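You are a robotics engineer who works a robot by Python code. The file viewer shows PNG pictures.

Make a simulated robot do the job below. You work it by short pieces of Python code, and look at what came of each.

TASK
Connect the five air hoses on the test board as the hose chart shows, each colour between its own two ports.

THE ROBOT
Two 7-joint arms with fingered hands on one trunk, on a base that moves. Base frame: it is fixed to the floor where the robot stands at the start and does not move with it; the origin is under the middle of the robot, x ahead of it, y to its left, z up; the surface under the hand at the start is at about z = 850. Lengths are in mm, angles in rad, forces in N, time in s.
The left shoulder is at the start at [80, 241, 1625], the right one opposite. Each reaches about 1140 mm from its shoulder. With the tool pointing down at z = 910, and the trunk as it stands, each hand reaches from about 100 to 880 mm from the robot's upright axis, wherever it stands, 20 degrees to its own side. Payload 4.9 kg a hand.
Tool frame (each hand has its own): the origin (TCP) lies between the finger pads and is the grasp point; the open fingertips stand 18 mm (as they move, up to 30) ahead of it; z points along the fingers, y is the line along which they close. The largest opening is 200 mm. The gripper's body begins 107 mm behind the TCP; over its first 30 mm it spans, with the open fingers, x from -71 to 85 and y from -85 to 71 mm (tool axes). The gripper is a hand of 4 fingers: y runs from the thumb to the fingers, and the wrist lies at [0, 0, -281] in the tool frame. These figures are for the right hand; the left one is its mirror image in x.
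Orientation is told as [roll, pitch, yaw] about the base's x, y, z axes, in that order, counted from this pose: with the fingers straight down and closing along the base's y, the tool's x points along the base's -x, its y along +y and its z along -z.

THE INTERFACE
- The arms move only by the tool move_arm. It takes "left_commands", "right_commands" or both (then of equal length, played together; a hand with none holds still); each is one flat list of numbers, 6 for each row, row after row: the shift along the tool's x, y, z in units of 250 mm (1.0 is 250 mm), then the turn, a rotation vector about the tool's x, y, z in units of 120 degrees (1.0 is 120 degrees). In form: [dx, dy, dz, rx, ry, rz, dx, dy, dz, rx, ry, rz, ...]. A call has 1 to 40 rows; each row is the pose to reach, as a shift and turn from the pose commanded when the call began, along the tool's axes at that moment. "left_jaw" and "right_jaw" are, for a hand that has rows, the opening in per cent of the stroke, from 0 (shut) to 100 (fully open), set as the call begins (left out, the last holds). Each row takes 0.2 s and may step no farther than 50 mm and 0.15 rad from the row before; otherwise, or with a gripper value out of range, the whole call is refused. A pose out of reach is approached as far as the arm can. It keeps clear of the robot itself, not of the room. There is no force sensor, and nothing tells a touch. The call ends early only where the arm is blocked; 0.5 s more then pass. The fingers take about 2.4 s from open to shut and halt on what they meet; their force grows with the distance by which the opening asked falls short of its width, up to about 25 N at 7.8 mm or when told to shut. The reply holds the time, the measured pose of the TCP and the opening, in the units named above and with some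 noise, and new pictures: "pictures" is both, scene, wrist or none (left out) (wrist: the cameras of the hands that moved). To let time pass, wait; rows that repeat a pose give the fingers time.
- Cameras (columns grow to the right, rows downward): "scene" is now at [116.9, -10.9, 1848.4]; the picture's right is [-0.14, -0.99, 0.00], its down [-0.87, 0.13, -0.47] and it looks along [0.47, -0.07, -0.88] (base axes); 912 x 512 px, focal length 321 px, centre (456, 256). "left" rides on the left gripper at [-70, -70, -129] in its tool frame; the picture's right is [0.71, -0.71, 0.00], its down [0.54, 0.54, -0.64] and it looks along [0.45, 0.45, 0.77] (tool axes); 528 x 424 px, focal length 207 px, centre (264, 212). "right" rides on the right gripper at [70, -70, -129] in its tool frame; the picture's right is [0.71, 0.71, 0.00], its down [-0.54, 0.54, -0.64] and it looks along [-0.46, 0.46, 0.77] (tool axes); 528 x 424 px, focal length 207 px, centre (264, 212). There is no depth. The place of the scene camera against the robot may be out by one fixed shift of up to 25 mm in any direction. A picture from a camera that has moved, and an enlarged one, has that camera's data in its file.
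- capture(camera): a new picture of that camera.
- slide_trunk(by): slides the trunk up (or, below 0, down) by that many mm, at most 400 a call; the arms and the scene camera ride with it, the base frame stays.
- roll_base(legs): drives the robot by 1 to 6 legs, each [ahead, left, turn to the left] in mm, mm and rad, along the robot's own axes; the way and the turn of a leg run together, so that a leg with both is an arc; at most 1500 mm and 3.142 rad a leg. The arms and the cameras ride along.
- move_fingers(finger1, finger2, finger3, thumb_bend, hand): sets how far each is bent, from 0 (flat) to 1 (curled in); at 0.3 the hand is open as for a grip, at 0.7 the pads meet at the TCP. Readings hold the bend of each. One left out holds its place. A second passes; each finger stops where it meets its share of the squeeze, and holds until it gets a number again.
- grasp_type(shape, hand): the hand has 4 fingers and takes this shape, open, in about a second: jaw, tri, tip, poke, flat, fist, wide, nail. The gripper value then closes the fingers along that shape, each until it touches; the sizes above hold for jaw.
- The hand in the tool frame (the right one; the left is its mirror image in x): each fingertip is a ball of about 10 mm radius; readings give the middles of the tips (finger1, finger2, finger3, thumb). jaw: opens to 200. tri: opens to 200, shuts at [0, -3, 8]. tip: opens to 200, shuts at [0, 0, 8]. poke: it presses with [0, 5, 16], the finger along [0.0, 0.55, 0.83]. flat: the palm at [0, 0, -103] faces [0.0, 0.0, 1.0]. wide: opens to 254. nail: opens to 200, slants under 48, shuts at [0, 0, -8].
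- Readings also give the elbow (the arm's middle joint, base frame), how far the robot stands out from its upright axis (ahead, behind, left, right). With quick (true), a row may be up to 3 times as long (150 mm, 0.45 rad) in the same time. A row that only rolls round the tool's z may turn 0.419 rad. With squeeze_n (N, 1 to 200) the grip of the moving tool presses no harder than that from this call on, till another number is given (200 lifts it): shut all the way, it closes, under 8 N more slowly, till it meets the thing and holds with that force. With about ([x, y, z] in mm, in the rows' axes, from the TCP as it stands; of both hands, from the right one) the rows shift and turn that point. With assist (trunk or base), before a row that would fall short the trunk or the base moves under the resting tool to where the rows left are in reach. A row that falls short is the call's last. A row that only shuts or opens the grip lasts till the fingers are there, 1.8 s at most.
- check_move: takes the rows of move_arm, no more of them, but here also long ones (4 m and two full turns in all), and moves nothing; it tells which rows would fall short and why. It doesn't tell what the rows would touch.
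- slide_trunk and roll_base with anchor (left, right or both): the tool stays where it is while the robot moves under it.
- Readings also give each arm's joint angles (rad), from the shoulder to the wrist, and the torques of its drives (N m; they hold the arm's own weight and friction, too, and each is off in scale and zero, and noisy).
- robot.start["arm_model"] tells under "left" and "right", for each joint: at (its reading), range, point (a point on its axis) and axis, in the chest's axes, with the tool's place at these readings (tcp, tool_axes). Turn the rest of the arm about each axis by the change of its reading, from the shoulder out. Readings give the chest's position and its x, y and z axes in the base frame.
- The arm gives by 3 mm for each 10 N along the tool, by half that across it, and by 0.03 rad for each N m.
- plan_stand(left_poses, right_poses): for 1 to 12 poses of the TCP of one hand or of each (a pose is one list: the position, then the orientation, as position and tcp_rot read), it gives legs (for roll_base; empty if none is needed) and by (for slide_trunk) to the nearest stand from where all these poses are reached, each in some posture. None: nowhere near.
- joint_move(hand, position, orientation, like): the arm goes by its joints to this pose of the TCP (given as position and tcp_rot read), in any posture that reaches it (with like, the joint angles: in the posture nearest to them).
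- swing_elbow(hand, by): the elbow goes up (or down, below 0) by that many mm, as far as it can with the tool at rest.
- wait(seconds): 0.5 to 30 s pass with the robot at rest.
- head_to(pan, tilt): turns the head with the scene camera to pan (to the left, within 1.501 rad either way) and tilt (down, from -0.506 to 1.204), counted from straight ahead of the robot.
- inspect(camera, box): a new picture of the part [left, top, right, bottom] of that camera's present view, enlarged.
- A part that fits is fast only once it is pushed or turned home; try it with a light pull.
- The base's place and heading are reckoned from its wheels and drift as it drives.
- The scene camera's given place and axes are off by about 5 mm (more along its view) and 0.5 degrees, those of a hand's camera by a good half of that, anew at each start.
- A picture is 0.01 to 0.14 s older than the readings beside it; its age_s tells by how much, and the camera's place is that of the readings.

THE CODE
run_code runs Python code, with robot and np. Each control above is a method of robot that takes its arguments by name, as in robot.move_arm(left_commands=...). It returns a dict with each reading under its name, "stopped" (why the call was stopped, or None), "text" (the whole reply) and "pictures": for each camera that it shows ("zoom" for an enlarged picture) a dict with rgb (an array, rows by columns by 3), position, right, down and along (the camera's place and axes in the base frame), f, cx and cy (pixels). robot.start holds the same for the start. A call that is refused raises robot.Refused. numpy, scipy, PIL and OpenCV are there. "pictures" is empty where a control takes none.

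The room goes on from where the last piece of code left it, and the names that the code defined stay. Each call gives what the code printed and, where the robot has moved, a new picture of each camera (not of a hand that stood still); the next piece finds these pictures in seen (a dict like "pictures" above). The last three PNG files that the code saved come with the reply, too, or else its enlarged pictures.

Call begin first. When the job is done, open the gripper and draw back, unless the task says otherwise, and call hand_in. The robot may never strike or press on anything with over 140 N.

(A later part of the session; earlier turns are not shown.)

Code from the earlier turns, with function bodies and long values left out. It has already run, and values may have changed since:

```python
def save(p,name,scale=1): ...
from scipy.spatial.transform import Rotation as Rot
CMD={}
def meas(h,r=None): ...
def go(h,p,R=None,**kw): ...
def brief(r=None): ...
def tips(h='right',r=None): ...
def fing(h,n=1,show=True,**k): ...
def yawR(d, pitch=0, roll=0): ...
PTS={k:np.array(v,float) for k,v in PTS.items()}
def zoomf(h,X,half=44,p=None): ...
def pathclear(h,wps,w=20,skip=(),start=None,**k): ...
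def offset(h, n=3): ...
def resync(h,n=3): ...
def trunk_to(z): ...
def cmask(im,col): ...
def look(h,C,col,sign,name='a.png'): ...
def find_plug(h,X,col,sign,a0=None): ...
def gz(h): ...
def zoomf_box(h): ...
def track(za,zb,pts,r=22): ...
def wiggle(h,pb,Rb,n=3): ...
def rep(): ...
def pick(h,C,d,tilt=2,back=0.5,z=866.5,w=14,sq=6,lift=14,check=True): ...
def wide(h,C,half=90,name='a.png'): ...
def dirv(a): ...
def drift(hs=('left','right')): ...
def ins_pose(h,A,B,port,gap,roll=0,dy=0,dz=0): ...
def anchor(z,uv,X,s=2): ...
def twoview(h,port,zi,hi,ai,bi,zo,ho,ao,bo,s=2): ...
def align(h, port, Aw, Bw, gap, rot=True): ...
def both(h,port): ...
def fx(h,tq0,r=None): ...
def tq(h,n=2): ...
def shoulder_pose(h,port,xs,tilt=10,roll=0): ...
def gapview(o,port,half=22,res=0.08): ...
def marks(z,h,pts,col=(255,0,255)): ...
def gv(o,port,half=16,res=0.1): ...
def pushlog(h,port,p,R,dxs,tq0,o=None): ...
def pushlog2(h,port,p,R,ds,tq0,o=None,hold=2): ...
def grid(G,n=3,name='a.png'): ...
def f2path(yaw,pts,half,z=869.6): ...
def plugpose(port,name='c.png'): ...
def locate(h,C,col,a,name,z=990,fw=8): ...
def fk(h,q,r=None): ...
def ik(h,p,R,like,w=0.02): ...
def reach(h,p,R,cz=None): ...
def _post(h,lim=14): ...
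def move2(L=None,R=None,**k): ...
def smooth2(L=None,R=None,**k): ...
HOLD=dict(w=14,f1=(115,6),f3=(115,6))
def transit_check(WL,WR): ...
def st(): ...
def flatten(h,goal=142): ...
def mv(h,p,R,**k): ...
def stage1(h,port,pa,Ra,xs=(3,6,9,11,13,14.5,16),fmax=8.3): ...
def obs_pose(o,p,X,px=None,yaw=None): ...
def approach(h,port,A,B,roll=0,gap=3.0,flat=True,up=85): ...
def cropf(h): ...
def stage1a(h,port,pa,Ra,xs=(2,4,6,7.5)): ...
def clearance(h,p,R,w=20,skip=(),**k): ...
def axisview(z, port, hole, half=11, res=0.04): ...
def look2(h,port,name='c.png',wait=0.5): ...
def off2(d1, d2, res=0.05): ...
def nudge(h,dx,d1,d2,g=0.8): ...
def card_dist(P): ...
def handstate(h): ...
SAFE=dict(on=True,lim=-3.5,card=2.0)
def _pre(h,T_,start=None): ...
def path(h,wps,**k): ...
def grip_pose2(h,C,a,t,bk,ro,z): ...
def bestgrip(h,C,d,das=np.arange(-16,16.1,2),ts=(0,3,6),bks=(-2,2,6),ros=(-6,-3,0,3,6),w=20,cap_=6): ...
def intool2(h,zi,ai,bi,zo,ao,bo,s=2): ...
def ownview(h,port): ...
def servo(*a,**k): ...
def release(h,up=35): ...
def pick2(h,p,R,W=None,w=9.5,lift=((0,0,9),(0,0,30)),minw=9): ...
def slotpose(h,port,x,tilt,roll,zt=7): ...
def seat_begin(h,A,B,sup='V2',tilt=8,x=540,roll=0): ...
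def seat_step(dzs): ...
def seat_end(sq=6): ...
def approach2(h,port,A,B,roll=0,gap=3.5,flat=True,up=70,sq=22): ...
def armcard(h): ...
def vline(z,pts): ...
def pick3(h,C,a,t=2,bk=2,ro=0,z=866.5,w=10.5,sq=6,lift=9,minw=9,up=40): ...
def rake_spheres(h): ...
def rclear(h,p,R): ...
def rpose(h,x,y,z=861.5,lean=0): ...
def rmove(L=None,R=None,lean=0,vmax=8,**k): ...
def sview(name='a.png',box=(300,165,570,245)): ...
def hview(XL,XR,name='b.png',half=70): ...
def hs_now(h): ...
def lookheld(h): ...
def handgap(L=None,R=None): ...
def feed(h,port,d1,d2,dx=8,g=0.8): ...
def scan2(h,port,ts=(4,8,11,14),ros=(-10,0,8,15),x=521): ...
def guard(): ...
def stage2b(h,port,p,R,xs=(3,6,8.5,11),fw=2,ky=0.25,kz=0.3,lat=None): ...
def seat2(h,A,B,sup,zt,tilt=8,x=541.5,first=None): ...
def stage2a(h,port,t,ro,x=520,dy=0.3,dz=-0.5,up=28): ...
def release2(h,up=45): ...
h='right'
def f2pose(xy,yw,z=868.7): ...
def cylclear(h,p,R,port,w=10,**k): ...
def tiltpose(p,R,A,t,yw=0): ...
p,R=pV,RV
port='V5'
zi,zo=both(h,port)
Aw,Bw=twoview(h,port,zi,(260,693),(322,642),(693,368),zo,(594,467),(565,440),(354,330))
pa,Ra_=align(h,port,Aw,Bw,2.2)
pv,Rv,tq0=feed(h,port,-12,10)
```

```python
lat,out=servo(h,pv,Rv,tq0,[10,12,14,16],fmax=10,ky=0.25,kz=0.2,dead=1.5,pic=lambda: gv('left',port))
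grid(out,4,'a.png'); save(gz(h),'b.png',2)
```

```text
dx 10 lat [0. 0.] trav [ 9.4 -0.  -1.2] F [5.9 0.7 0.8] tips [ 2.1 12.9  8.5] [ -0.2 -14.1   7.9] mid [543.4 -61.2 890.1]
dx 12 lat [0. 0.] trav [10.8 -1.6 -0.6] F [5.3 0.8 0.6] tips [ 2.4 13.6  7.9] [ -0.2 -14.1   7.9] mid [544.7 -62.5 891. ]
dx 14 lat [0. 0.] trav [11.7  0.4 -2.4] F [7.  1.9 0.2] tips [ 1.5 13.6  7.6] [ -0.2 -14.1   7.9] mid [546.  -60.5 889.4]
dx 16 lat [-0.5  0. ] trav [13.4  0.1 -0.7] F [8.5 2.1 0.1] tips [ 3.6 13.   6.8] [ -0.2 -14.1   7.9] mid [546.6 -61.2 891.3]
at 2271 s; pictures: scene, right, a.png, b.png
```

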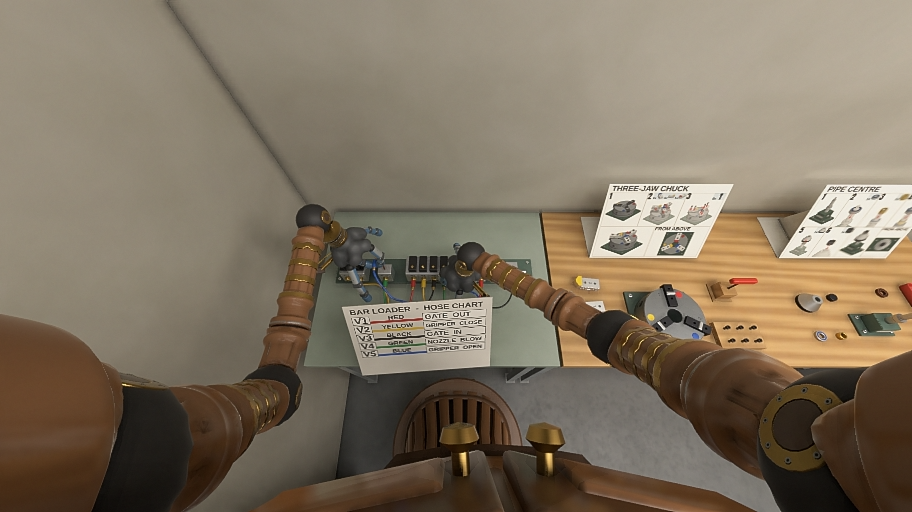

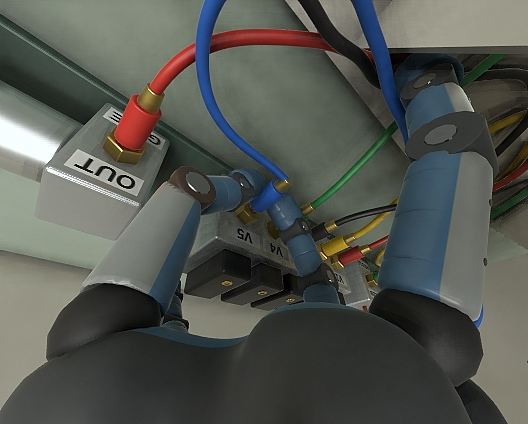

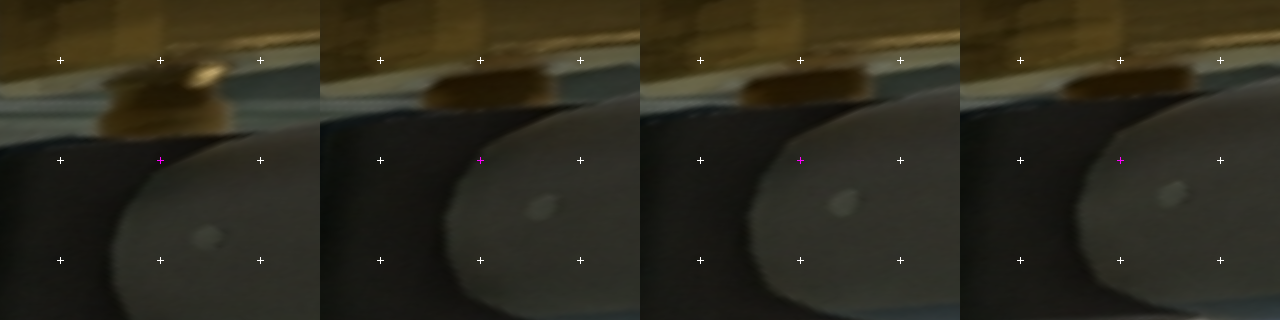

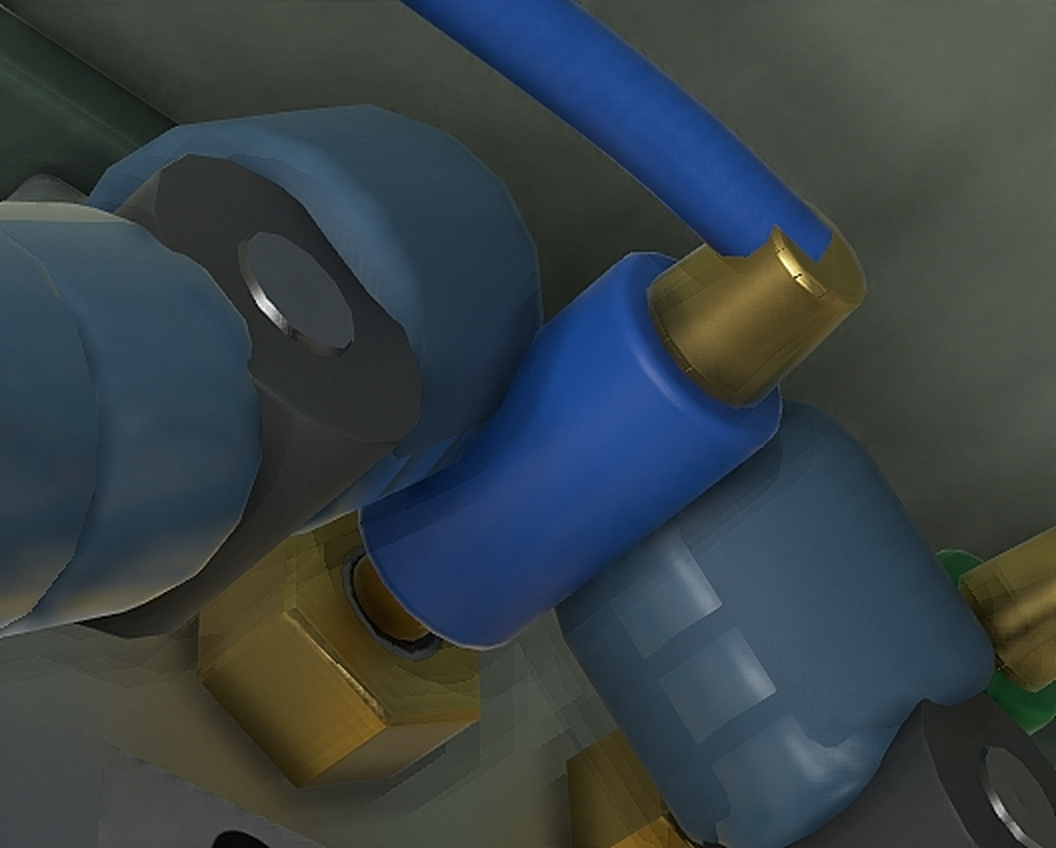

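```python
SAFE['on']=False
go(h,pv+[13,-0.5,0],Rv,step=1.5,hold=1,squeeze_n=27,verbose=False); SAFE['on']=True
fing(h,1,finger2=0.8,thumb_bend=0.8); g0=np.asarray(gz(h)['rgb']); print(fx(h,tq0))
lat,out=servo(h,pv,Rv,tq0,[16,18,20,22],lat=[-0.7,0],fmax=19,ky=0.25,kz=0.2,dead=1.5,pic=lambda: np.asarray(gz(h)['rgb']))
grid([g0]+out[-3:],2,'a.png')
```

```text
fingers 101.4 [0.26, 0.67, 0.0, 0.69] [[115.9, 0.3, 6.2], [1.1, 16.0, 8.9], [-140.3, 0.4, -10.9], [0.2, -9.9, 6.8]]
[4.06 2.37 3.18]
dx 16 lat [-0.7  0. ] trav [13.2 -2.6 -1.1] F [8.7 4.  0.4] tips [ 1.5 16.1  7.1] [  0.1 -10.9   6.9] mid [547.3 -60.8 891.9]
dx 18 lat [-1.7  0. ] trav [14.6 -1.7 -1.5] F [10.4  4.2  1.3] tips [ 3.4 15.6  8.8] [  0.1 -10.9   6.9] mid [547.8 -60.  890.5]
dx 20 lat [-2.7  0. ] trav [15.8 -3.6  0.1] F [10.2  2.7  3.3] tips [ 5.6 16.2  7.6] [  0.1 -10.9   6.9] mid [547.9 -61.7 892.7]
dx 22 lat [-3.4 -0.7] trav [17.9 -2.8 -1.8] F [10.8  2.5  1.3] tips [ 5.6 16.2  7.6] [-0.4 -9.8  5.2] mid [550.2 -60.5 891.7]
at 2282 s; pictures: scene, right, a.png
```

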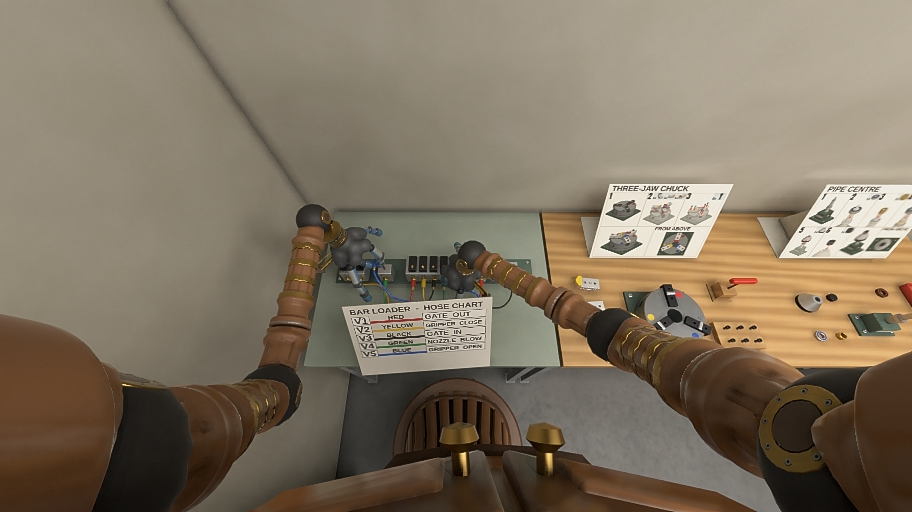

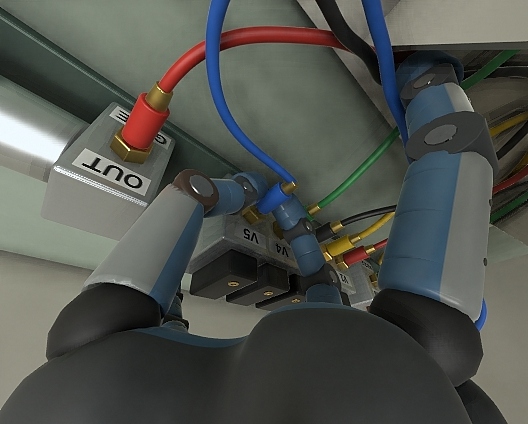

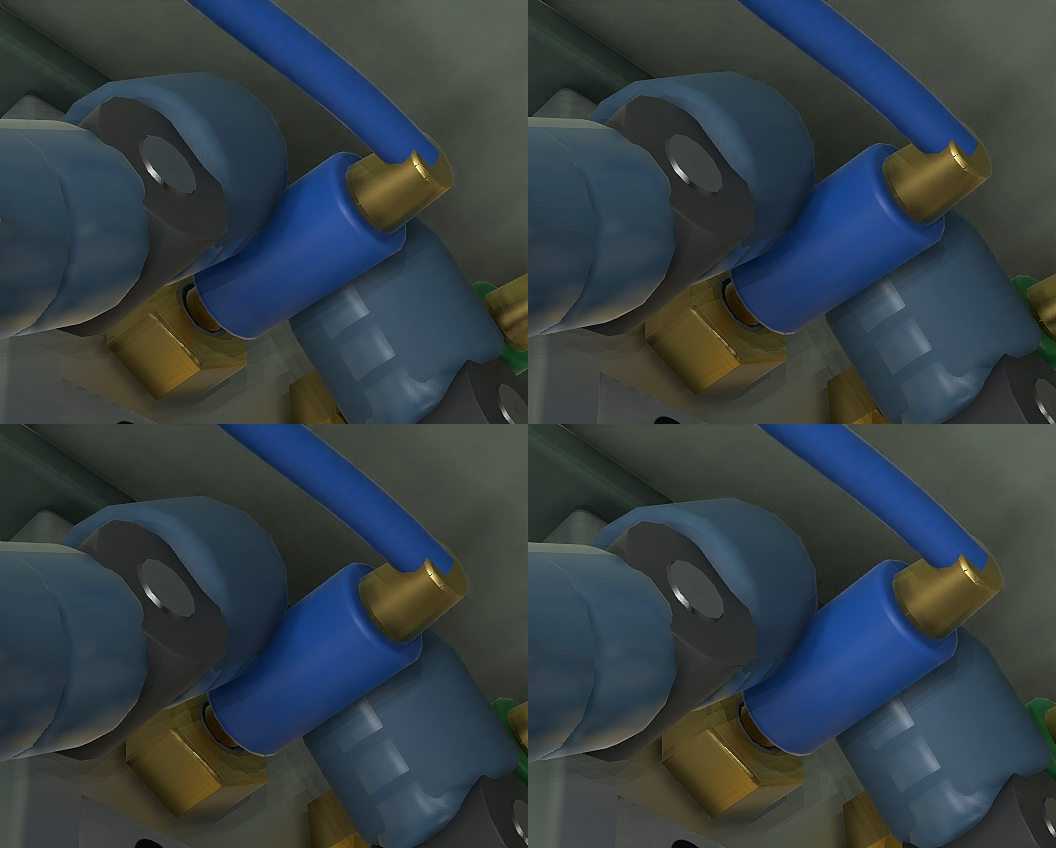

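```python
SAFE['on']=False
go(h,pv+[16,-2.5,-0.3],Rv,step=1.5,hold=2); SAFE['on']=True; print(fx(h,tq0)); tips(h)
def slot2(h,port,x,t,ro,yw,zt=8):
    R=Rot.from_euler('z',np.radians(yw)).as_matrix()@Rot.from_euler('x',np.radians(ro)).as_matrix()@yawR(-180 if h=='left' else 0,pitch=-t); return np.array([x,PTS[port][1],896.])-R@[0,0,zt],R
for t in (4,7,11):
  for ro in (0,4,8):
    for yw in (0,-4,-8):
        p_,R_=slot2(h,port,520,t,ro,yw)
        a_=pathclear(h,[(p_,R_),(p_+[10,0,0],R_)],8,f1=(115,6),start=(p_+[0,0,30],R_))[:2]; b_=pathclear(h,[(p_,R_)],20,start=(p_+[0,0,30],R_))[:1]
        print(t,ro,yw,cylclear(h,p_+[12,0,0],R_,'V4',8),cylclear(h,p_,R_,'V4',20),a_,b_)
```

```text
right at [550.3 -64.8 898. ] err [ 0.11 -0.33 -1.18] rerr [-6.  6.  6.] w 101.4 t 2283.5
[2.57 1.41 3.07]
fingers 101.4 [0.26, 0.67, 0.0, 0.68] [[115.9, 0.3, 6.2], [3.7, 15.6, 8.2], [-140.3, 0.4, -10.9], [-0.4, -9.8, 5.2]]
4 0 0 (0.1, 'f2') (5.8, 'f2') [(-3.7, 'coil', 'f3'), (4.4, 'man', 'f3')] [(-3.7, 'coil', 'f3')]
4 0 -4 (-0.4, 'f2') (4.1, 'f2') [(-4.0, 'coil', 'f3'), (4.1, 'man', 'f3')] [(-4.0, 'coil', 'f3')]
4 0 -8 (-0.5, 'f2') (2.5, 'f2') [(-4.7, 'coil', 'f3'), (3.3, 'man', 'f3')] [(-4.7, 'coil', 'f3')]
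4 4 0 (1.6, 'f2') (6.3, 'f2') [(-3.8, 'coil', 'f3'), (3.9, 'card', 'f1')] [(-3.8, 'coil', 'f3')]
4 4 -4 (1.3, 'f2') (4.7, 'f2') [(-4.3, 'coil', 'f3'), (3.9, 'man', 'f3')] [(-4.3, 'coil', 'f3')]
4 4 -8 (1.3, 'f2') (3.2, 'f2') [(-4.1, 'coil', 'f3'), (3.0, 'man', 'f3')] [(-4.1, 'coil', 'f3')]
4 8 0 (2.8, 'f2') (7.1, 'f2') [(-4.0, 'coil', 'f3'), (-0.5, 'card', 'f1')] [(-4.0, 'coil', 'f3')]
4 8 -4 (2.5, 'f2') (5.6, 'f2') [(-4.7, 'coil', 'f3'), (3.5, 'man', 'f3')] [(-4.7, 'coil', 'f3')]
4 8 -8 (2.5, 'f2') (4.2, 'f2') [(-2.0, 'coil', 'f3'), (2.5, 'man', 'f3')] [(-2.0, 'coil', 'f3')]
7 0 0 (0.4, 'f2') (6.1, 'f2') [(-1.7, 'coil', 'f3'), (7.5, 'man', 'f3')] [(-1.7, 'coil', 'f3')]
7 0 -4 (-0.3, 'f2') (4.4, 'f2') [(-1.9, 'coil', 'f3'), (7.2, 'man', 'f3')] [(-1.9, 'coil', 'f3')]
7 0 -8 (-0.6, 'f2') (2.8, 'f2') [(-2.7, 'coil', 'f3'), (6.2, 'card', 'cam')] [(-2.7, 'coil', 'f3')]
7 4 0 (1.7, 'f2') (6.7, 'f2') [(-1.8, 'coil', 'f3'), (3.6, 'card', 'f1')] [(-1.8, 'coil', 'f3')]
7 4 -4 (1.4, 'f2') (5.0, 'f2') [(-2.3, 'coil', 'f3'), (7.0, 'man', 'f3')] [(-2.3, 'coil', 'f3')]
7 4 -8 (1.2, 'f2') (3.5, 'f2') [(-2.1, 'coil', 'f3'), (6.1, 'man', 'f3')] [(-2.1, 'coil', 'f3')]
7 8 0 (2.9, 'f2') (7.4, 'f2') [(-2.0, 'coil', 'f3'), (-0.7, 'card', 'f1')] [(-2.0, 'coil', 'f3')]
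7 8 -4 (2.5, 'f2') (5.9, 'f2') [(-2.7, 'coil', 'f3'), (6.2, 'card', 'f1')] [(-2.7, 'coil', 'f3')]
7 8 -8 (2.4, 'f2') (4.5, 'f2') [(-0.3, 'coil', 'f3'), (5.6, 'man', 'f3')] [(-0.3, 'coil', 'f3')]
11 0 0 (0.7, 'f2') (6.6, 'f2') [(1.3, 'coil', 'f3'), (7.8, 'card', 'f1')] [(1.3, 'coil', 'f3')]
11 0 -4 (-0.1, 'f2') (4.8, 'f2') [(1.1, 'coil', 'f3'), (4.8, 'card', 'cam')] [(1.1, 'coil', 'f3')]
11 0 -8 (-0.7, 'f2') (3.2, 'f2') [(0.5, 'coil', 'f3'), (1.7, 'card', 'cam')] [(0.5, 'coil', 'f3')]
11 4 0 (1.9, 'f2') (7.1, 'f2') [(1.2, 'coil', 'f3'), (3.4, 'card', 'f1')] [(1.2, 'coil', 'f3')]
11 4 -4 (1.4, 'f2') (5.5, 'f2') [(0.8, 'coil', 'f3'), (6.3, 'card', 'cam')] [(0.8, 'coil', 'f3')]
11 4 -8 (1.2, 'f2') (3.9, 'f2') [(0.9, 'coil', 'f3'), (2.6, 'card', 'cam')] [(0.9, 'coil', 'f3')]
11 8 0 (3.0, 'f2') (7.5, 'f2') [(-1.0, 'card', 'f1'), (0.9, 'coil', 'f3')] [(-0.7, 'card', 'f1')]
11 8 -4 (2.6, 'f2') (6.3, 'f2') [(0.3, 'coil', 'f3'), (6.0, 'card', 'f1')] [(0.3, 'coil', 'f3')]
11 8 -8 (2.4, 'f2') (4.8, 'f2') [(2.5, 'coil', 'f3'), (4.0, 'card', 'cam')] [(2.5, 'coil', 'f3')]
at 2283 s; pictures: scene
```

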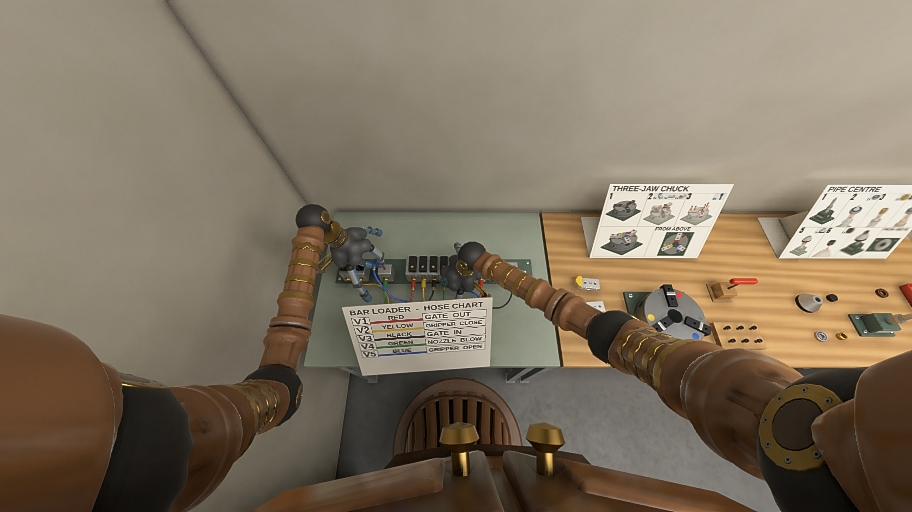

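```python
OL2=obs_pose('left',[595,235,1075],PTS['V5'])
print(pathclear('left',[OL2],**HOLD),reach('left',*OL2), OL2[0]+OL2[1]@[0,0,-281])
smooth2(L=OL2,vmax=10,wmax=0.05); brief(); tips('left')
r=robot.capture(camera='right'); save(r['pictures']['right'],'a.png',2)
```

```text
[(33.5, 'tube2', 'th'), (39.4, 'tube', 'th'), (46.2, 'jaws', 'th'), (68.8, 'card', 'f1')] 690.2017573867746 [ 615.11  298.64 1347.96]
left_elbow [193.0, 325.5, 1356.8]; right_elbow [251.8, -380.7, 1347.7]; stands out [721.0, 300.0, 481.0, 392.0]; robot x, y, heading [1.8, -81.2, -0.001]; chest position [6.3, -76.9, 1760.1]; 
tip 11.3 [0.26, 0.68, 0.27, 0.68] [[-115.0, -0.7, 5.8], [1.2, 16.8, 7.7], [114.6, -0.2, 5.5], [0.7, -13.7, 7.9]]
at 2287 s; pictures: scene, left, a.png
```

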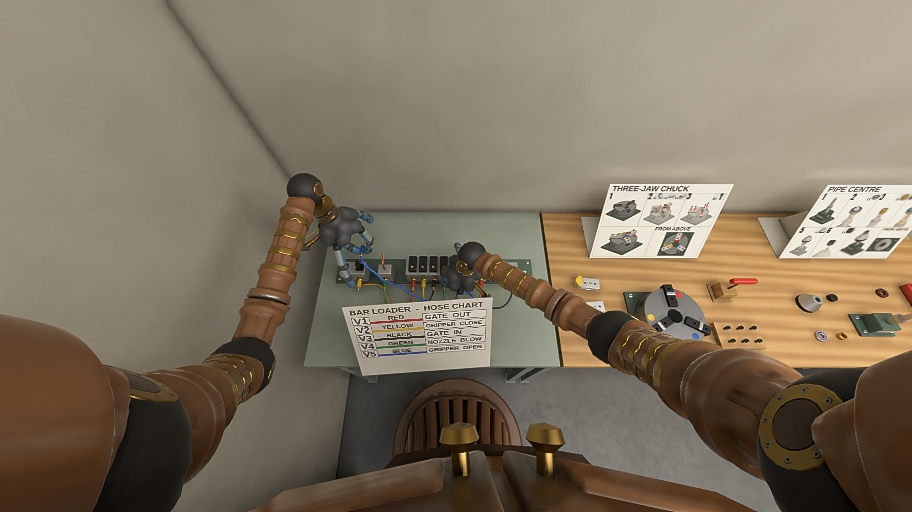

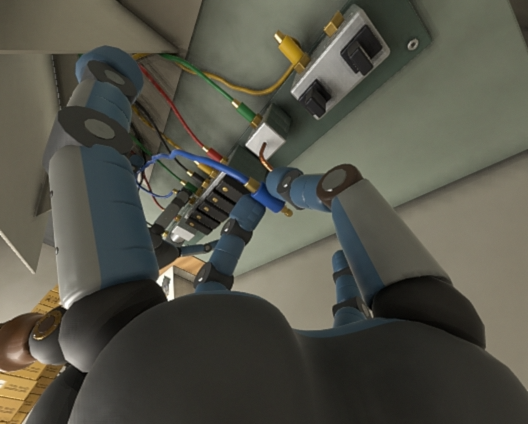

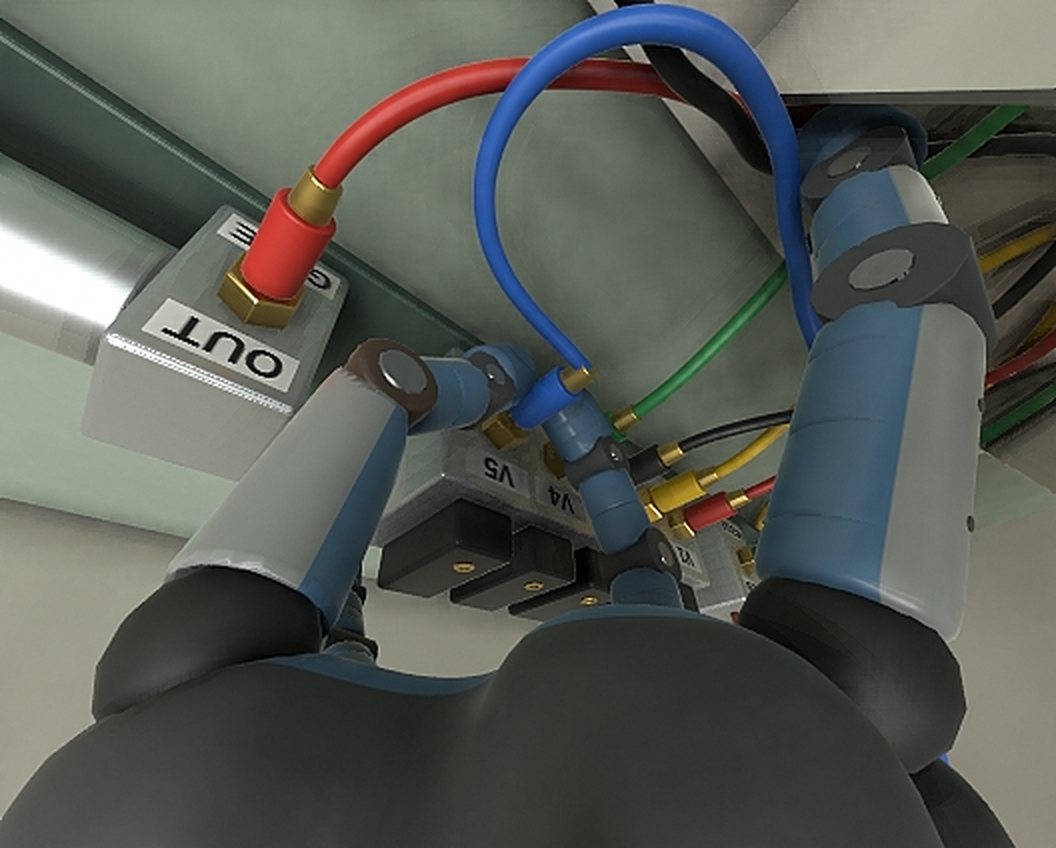

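```python
OL3=obs_pose('left',[600,280,1100],PTS['V5'])
print(pathclear('left',[OL3],**HOLD),reach('left',*OL3), OL3[0]+OL3[1]@[0,0,-281])
smooth2(L=OL3,vmax=8,wmax=0.05); brief(); tips('left')
r=robot.capture(camera='right'); save(r['pictures']['right'],'a.png',2); save(gz('left'),'b.png')
```

```text
[(83.2, 'jaws', 'th'), (83.5, 'card', 'f1'), (84.9, 'tube2', 'f2'), (95.6, 'tube', 'f2')] 694.6194322806869 [ 624.14  347.87 1371.61]
left_elbow [203.3, 349.9, 1369.8]; right_elbow [249.3, -378.7, 1347.2]; stands out [725.0, 300.0, 507.0, 391.0]; robot x, y, heading [1.8, -81.2, 0.001]; chest position [6.3, -76.8, 1759.2]; 
tip 11.3 [0.26, 0.68, 0.27, 0.68] [[-115.0, -0.7, 5.8], [-0.4, 15.6, 7.7], [114.6, -0.2, 5.5], [0.7, -13.7, 7.9]]
at 2293 s; pictures: scene, left, a.png, b.png
```

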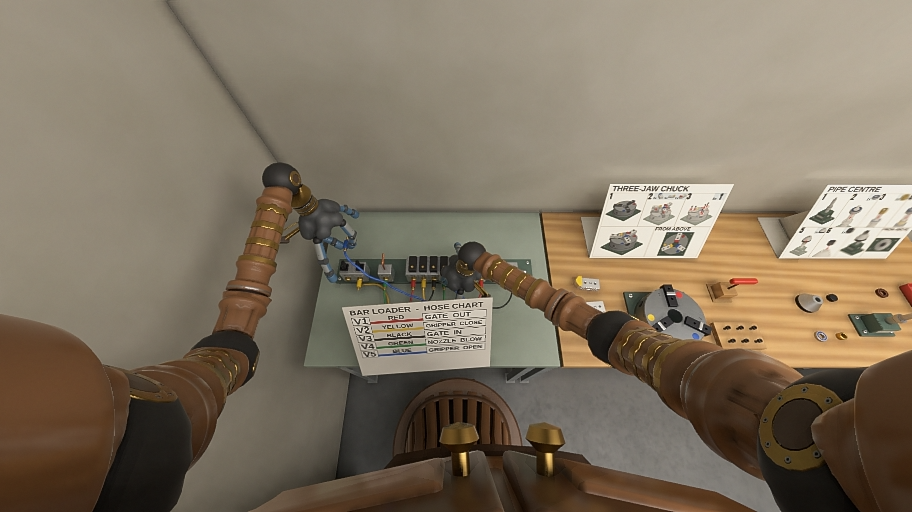

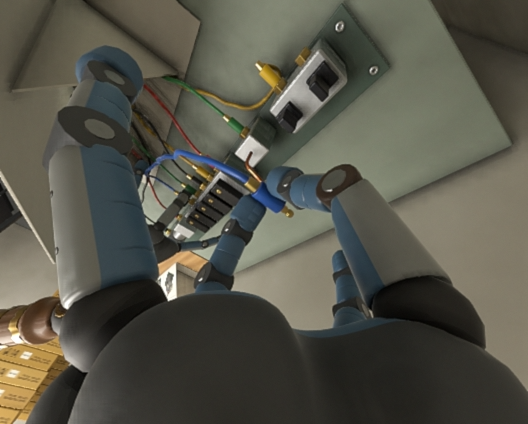

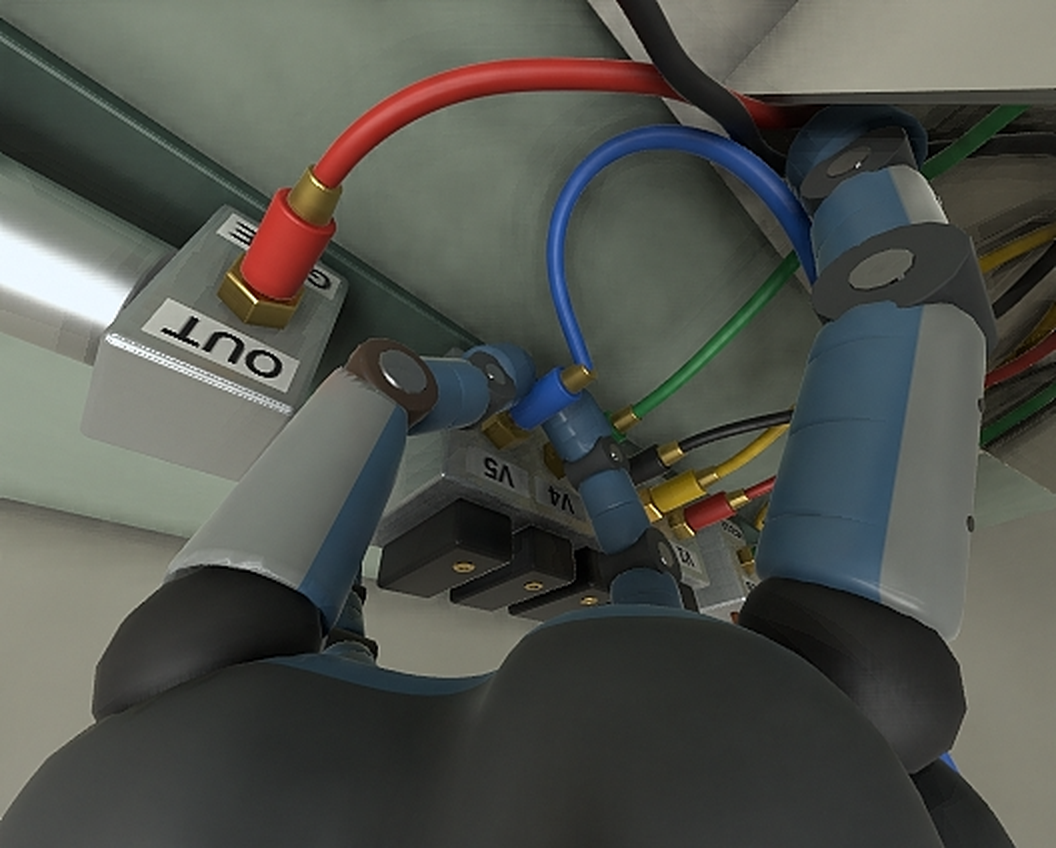

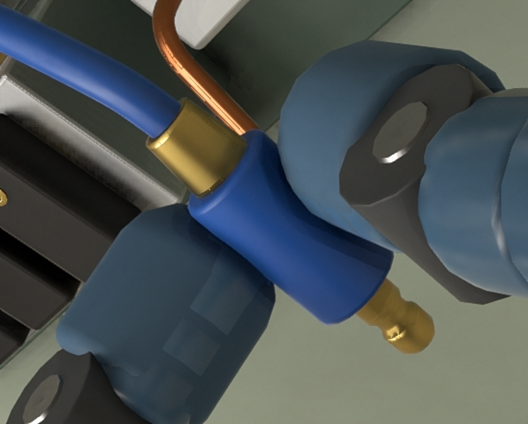

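```python
OL4=obs_pose('left',[600,295,1128],PTS['V5'])
smooth2(L=OL4,vmax=8,wmax=0.05); brief(); tips('left')
r=robot.capture(camera='right'); save(r['pictures']['right'],'a.png',2)
save(zoomf('left',PTS['V5']-[50,0,0],44),'b.png',2)
```

```text
left_elbow [204.1, 361.6, 1375.4]; right_elbow [249.3, -378.7, 1347.2]; stands out [726.0, 300.0, 516.0, 391.0]; robot x, y, heading [1.8, -81.2, 0.001]; chest position [6.1, -76.8, 1759.2]; 
tip 10.4 [0.26, 0.68, 0.27, 0.68] [[-115.0, -0.7, 5.8], [1.5, 15.9, 8.0], [114.6, -0.2, 5.5], [0.6, -12.7, 7.3]]
at 2295 s; pictures: scene, left, a.png, b.png
```

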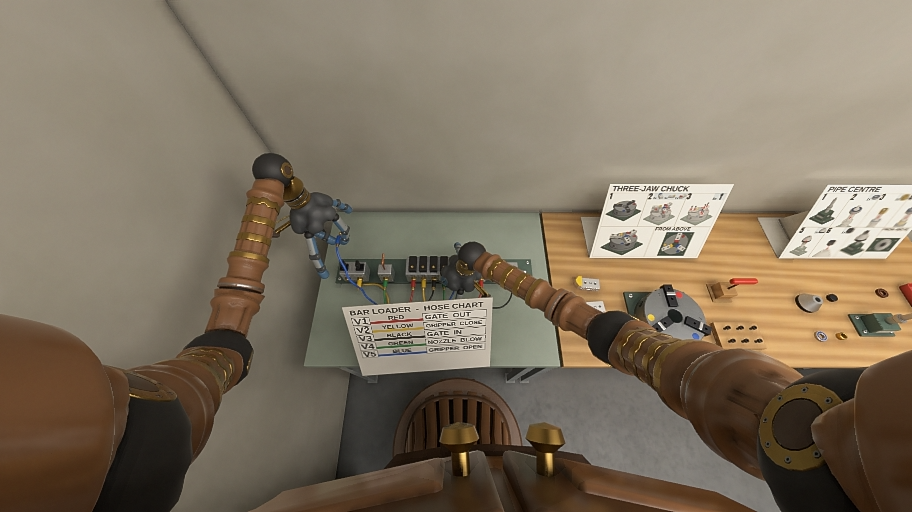

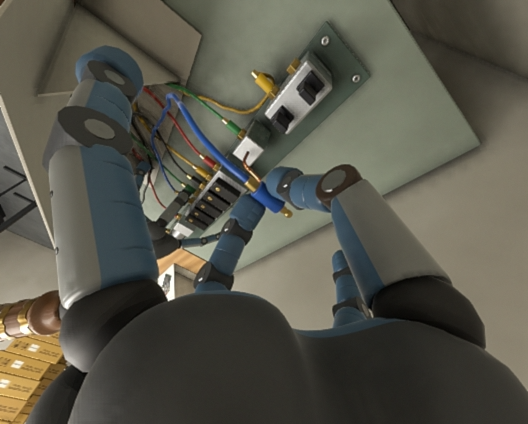

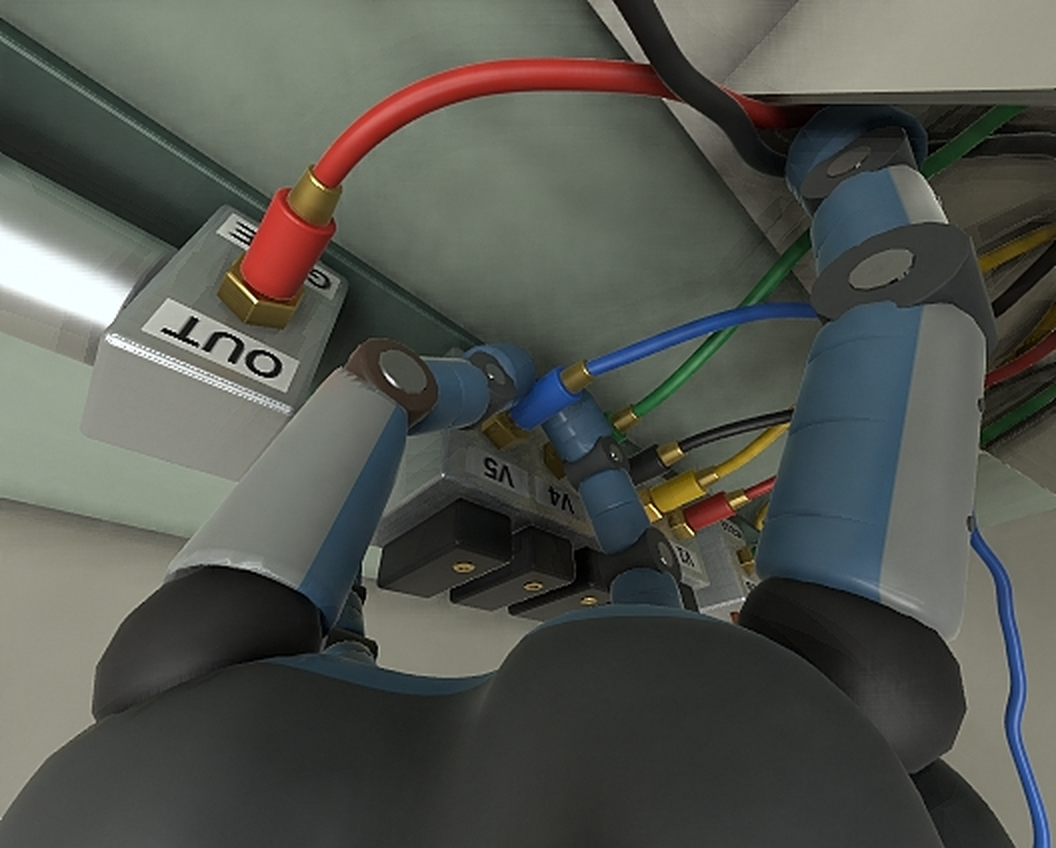

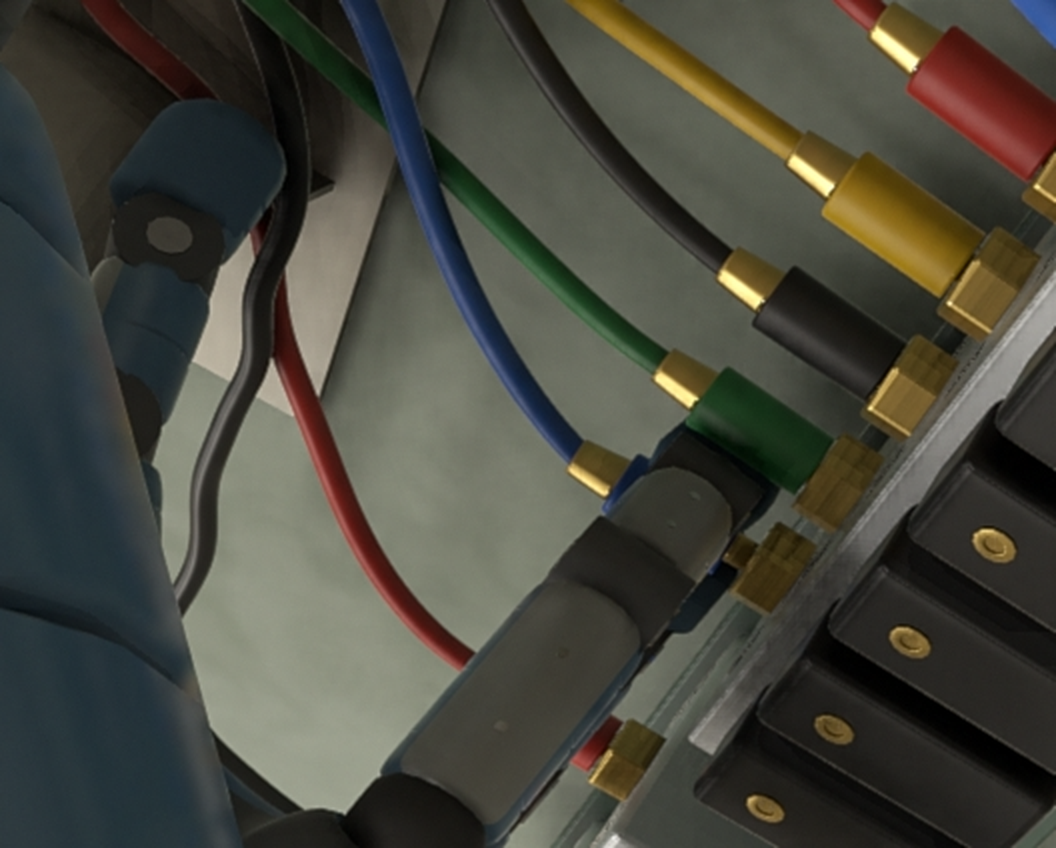

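```python
OL5=obs_pose('left',[585,265,1070],PTS['V5']-[20,0,0])
smooth2(L=OL5,vmax=10,wmax=0.05)
SAFE['on']=False
try:
    pm,Rm=meas(h); R=CMD[h][1]; pm=pm+[-0.5,0,0.5]
    path(h,[(pm,R)],step=4,verbose=False); path(h,[(pm,R)]*3+[(pm+[0,0,3],R),(pm+[0,0,30],R)],step=9,jaw=8.5,squeeze_n=30,verbose=False)
finally: SAFE['on']=True
tips(h); plugpose('V5')
```

```text
tip 17.3 [0.0, 0.66, 0.0, 0.66] [[145.7, -0.4, -12.9], [0.0, 18.8, 7.9], [-145.8, -0.6, -14.2], [0.0, -18.8, 8.2]]
[-14.3  438.43 284.84] [-80.87 -90.73 141.78]
at 2300 s; pictures: scene, right, left, c.png
```

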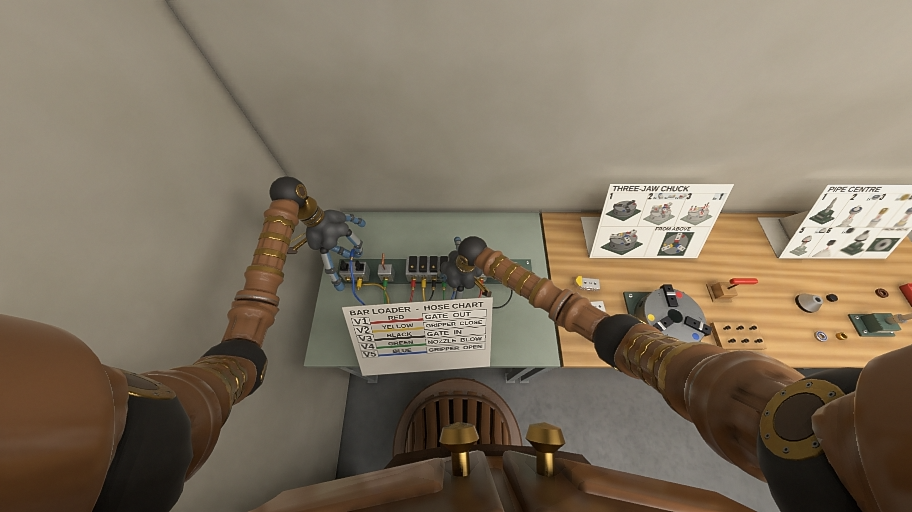

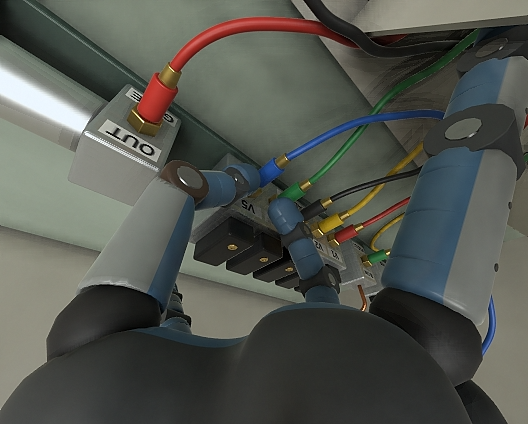

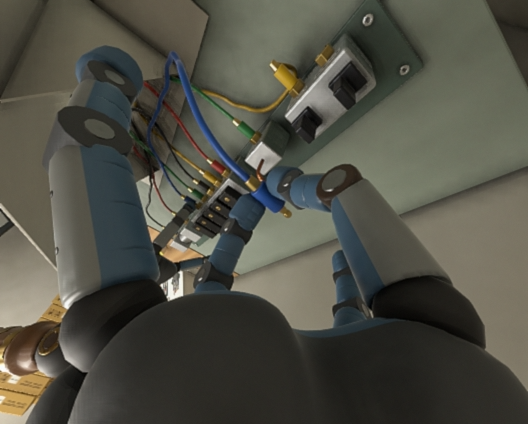

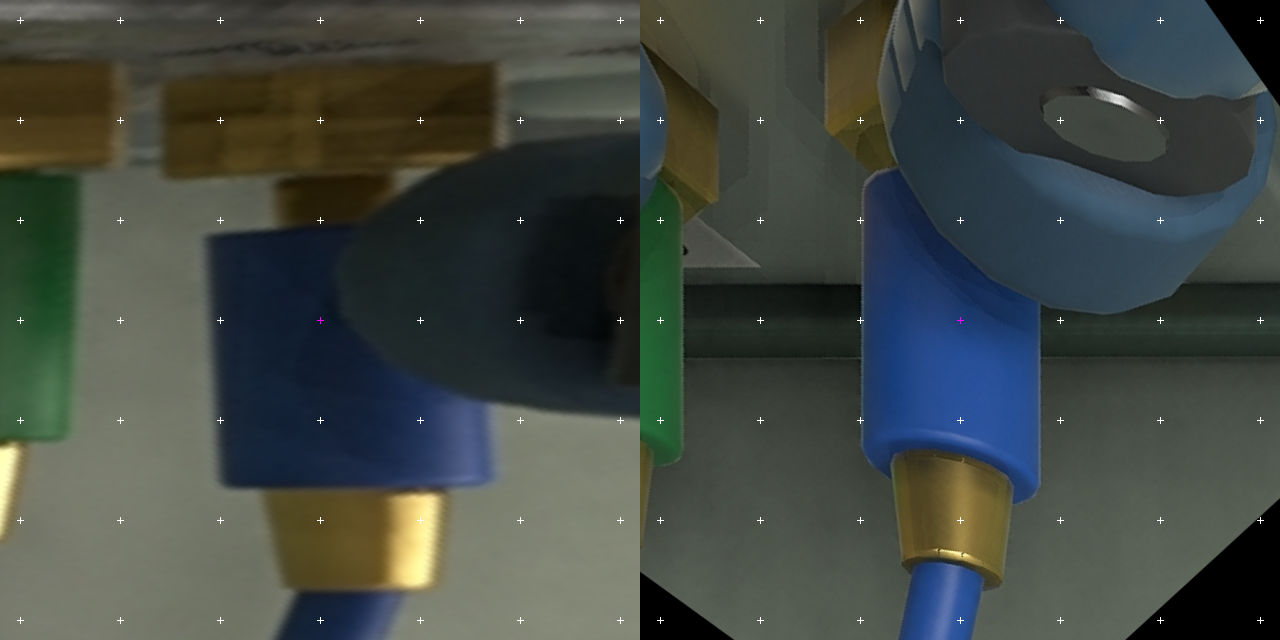

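```python
p2,R2=slot2(h,port,520,11,5,-3); p2=p2+[0,0.5,-0.3]
print(pathclear(h,[(p2+[0,0,28],R2),(p2,R2)],17))
smooth2(R=(p2+[0,0,28],R2),vmax=8,wmax=0.04); resync(h,2)
SAFE['on']=False
try: mv(h,p2,R2,step=5,hold=2)
finally: SAFE['on']=True
zi,zo=both(h,port); save(zi,'a.png',2); save(zo,'b.png')
```

```text
[(0.6, 'coil', 'f3'), (3.4, 'card', 'f1'), (8.9, 'hexV5', 'th'), (11.4, 'man', 'f3')]
right at [517.5 -63.7 903.4] err [-0.94 -2.47 -0.12] rerr [-3. -1.  2.] elbow [207.6, -376.0, 1332.3] q [ 0.72  0.32 -1.7   1.32  0.21 -1.11 -0.57]
at 2305 s; pictures: scene, right, a.png, b.png
```

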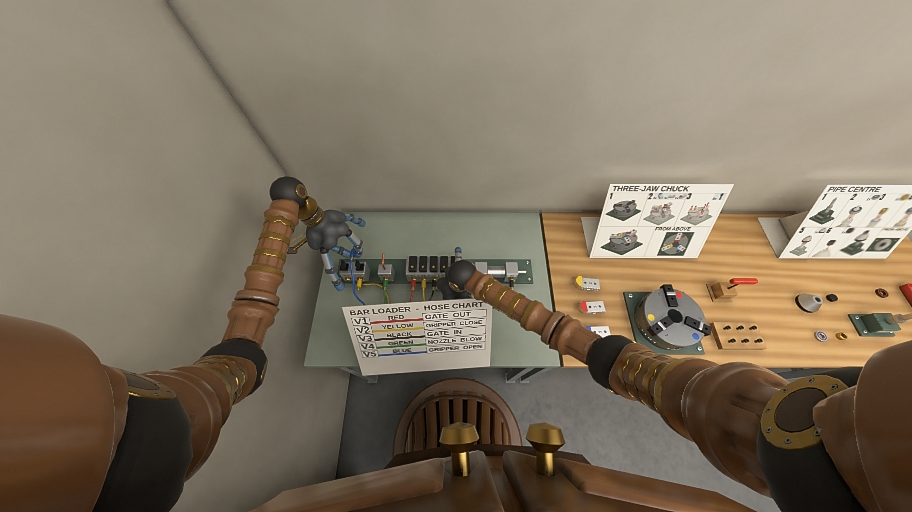

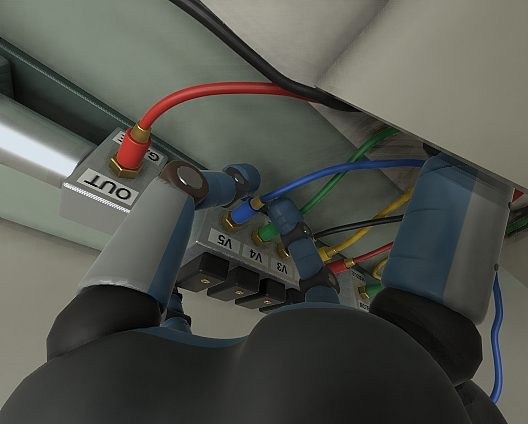

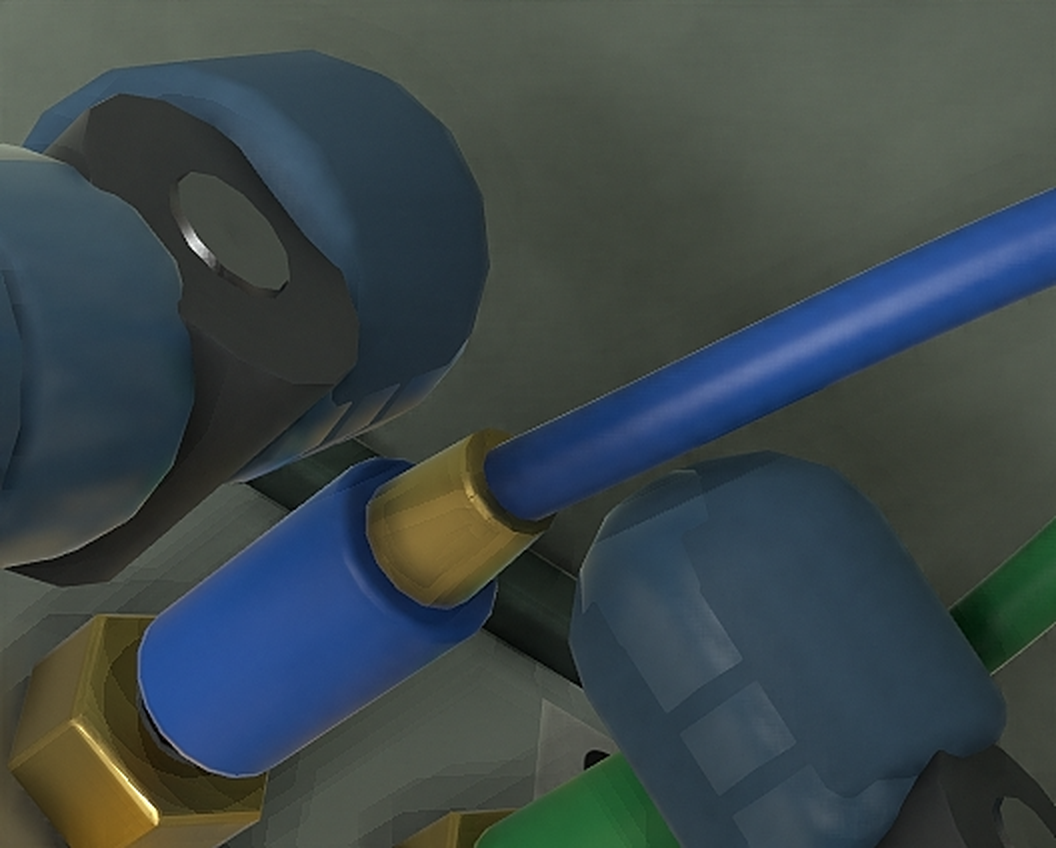

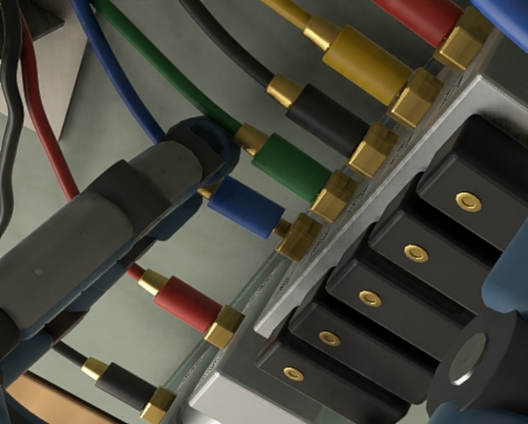

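```python
e,er=offset(h,2); print(e,er)
SAFE['on']=False
try:
    pv,tq0,lat=stage2b(h,port,p2+[0,-0.5*e[1],0],R2,fw=2.0)
finally: SAFE['on']=True
```

```text
[-0.77 -1.77 -0.33] [-0.  0.  0.]
tip 0.0 [0.16, 0.69, 0.0, 0.7] [[129.7, 0.3, 0.0], [-0.1, 12.3, 9.2], [-141.6, 0.4, -9.6], [-0.1, -9.4, 9.7]]
fingers 115.0 [0.16, 0.69, 0.0, 0.7] [[129.7, 0.3, 0.0], [-0.1, 12.3, 9.2], [-141.3, 0.2, -10.6], [-0.1, -9.4, 9.7]]
[ 1.34 -0.25 -0.66]
dx 3 lat [0. 0.] trav [-1.  -1.7 -2.1] F [ 5.2  0.3 -0.9] tips [-0.1 12.3  9.2] [-0.1 -9.4  9.7] mid [521.4 -59.9 892.3]
dx 6 lat [0. 0.] trav [ 0.6 -1.  -1. ] F [11.8  0.1 -0.3] tips [-0.1 12.3  9.2] [-0.1 -9.4  9.7] mid [522.9 -59.2 893.4]
dx 8.5 lat [0. 0.] trav [ 0.9 -0.4 -1.8] F [13.   0.1  1. ] tips [ 1.2 11.7  9.1] [-0.1 -9.4  9.7] mid [522.6 -58.8 892.5]
dx 11 lat [ 0.  -0.3] trav [ 5.1 -1.7 -1. ] F [14.2  1.8 -0.9] tips [ 4.9 11.3  8.8] [  0.3 -10.8   8.9] mid [524.6 -61.  893.4]
at 2320 s; pictures: scene, right, a.png, b.png
```

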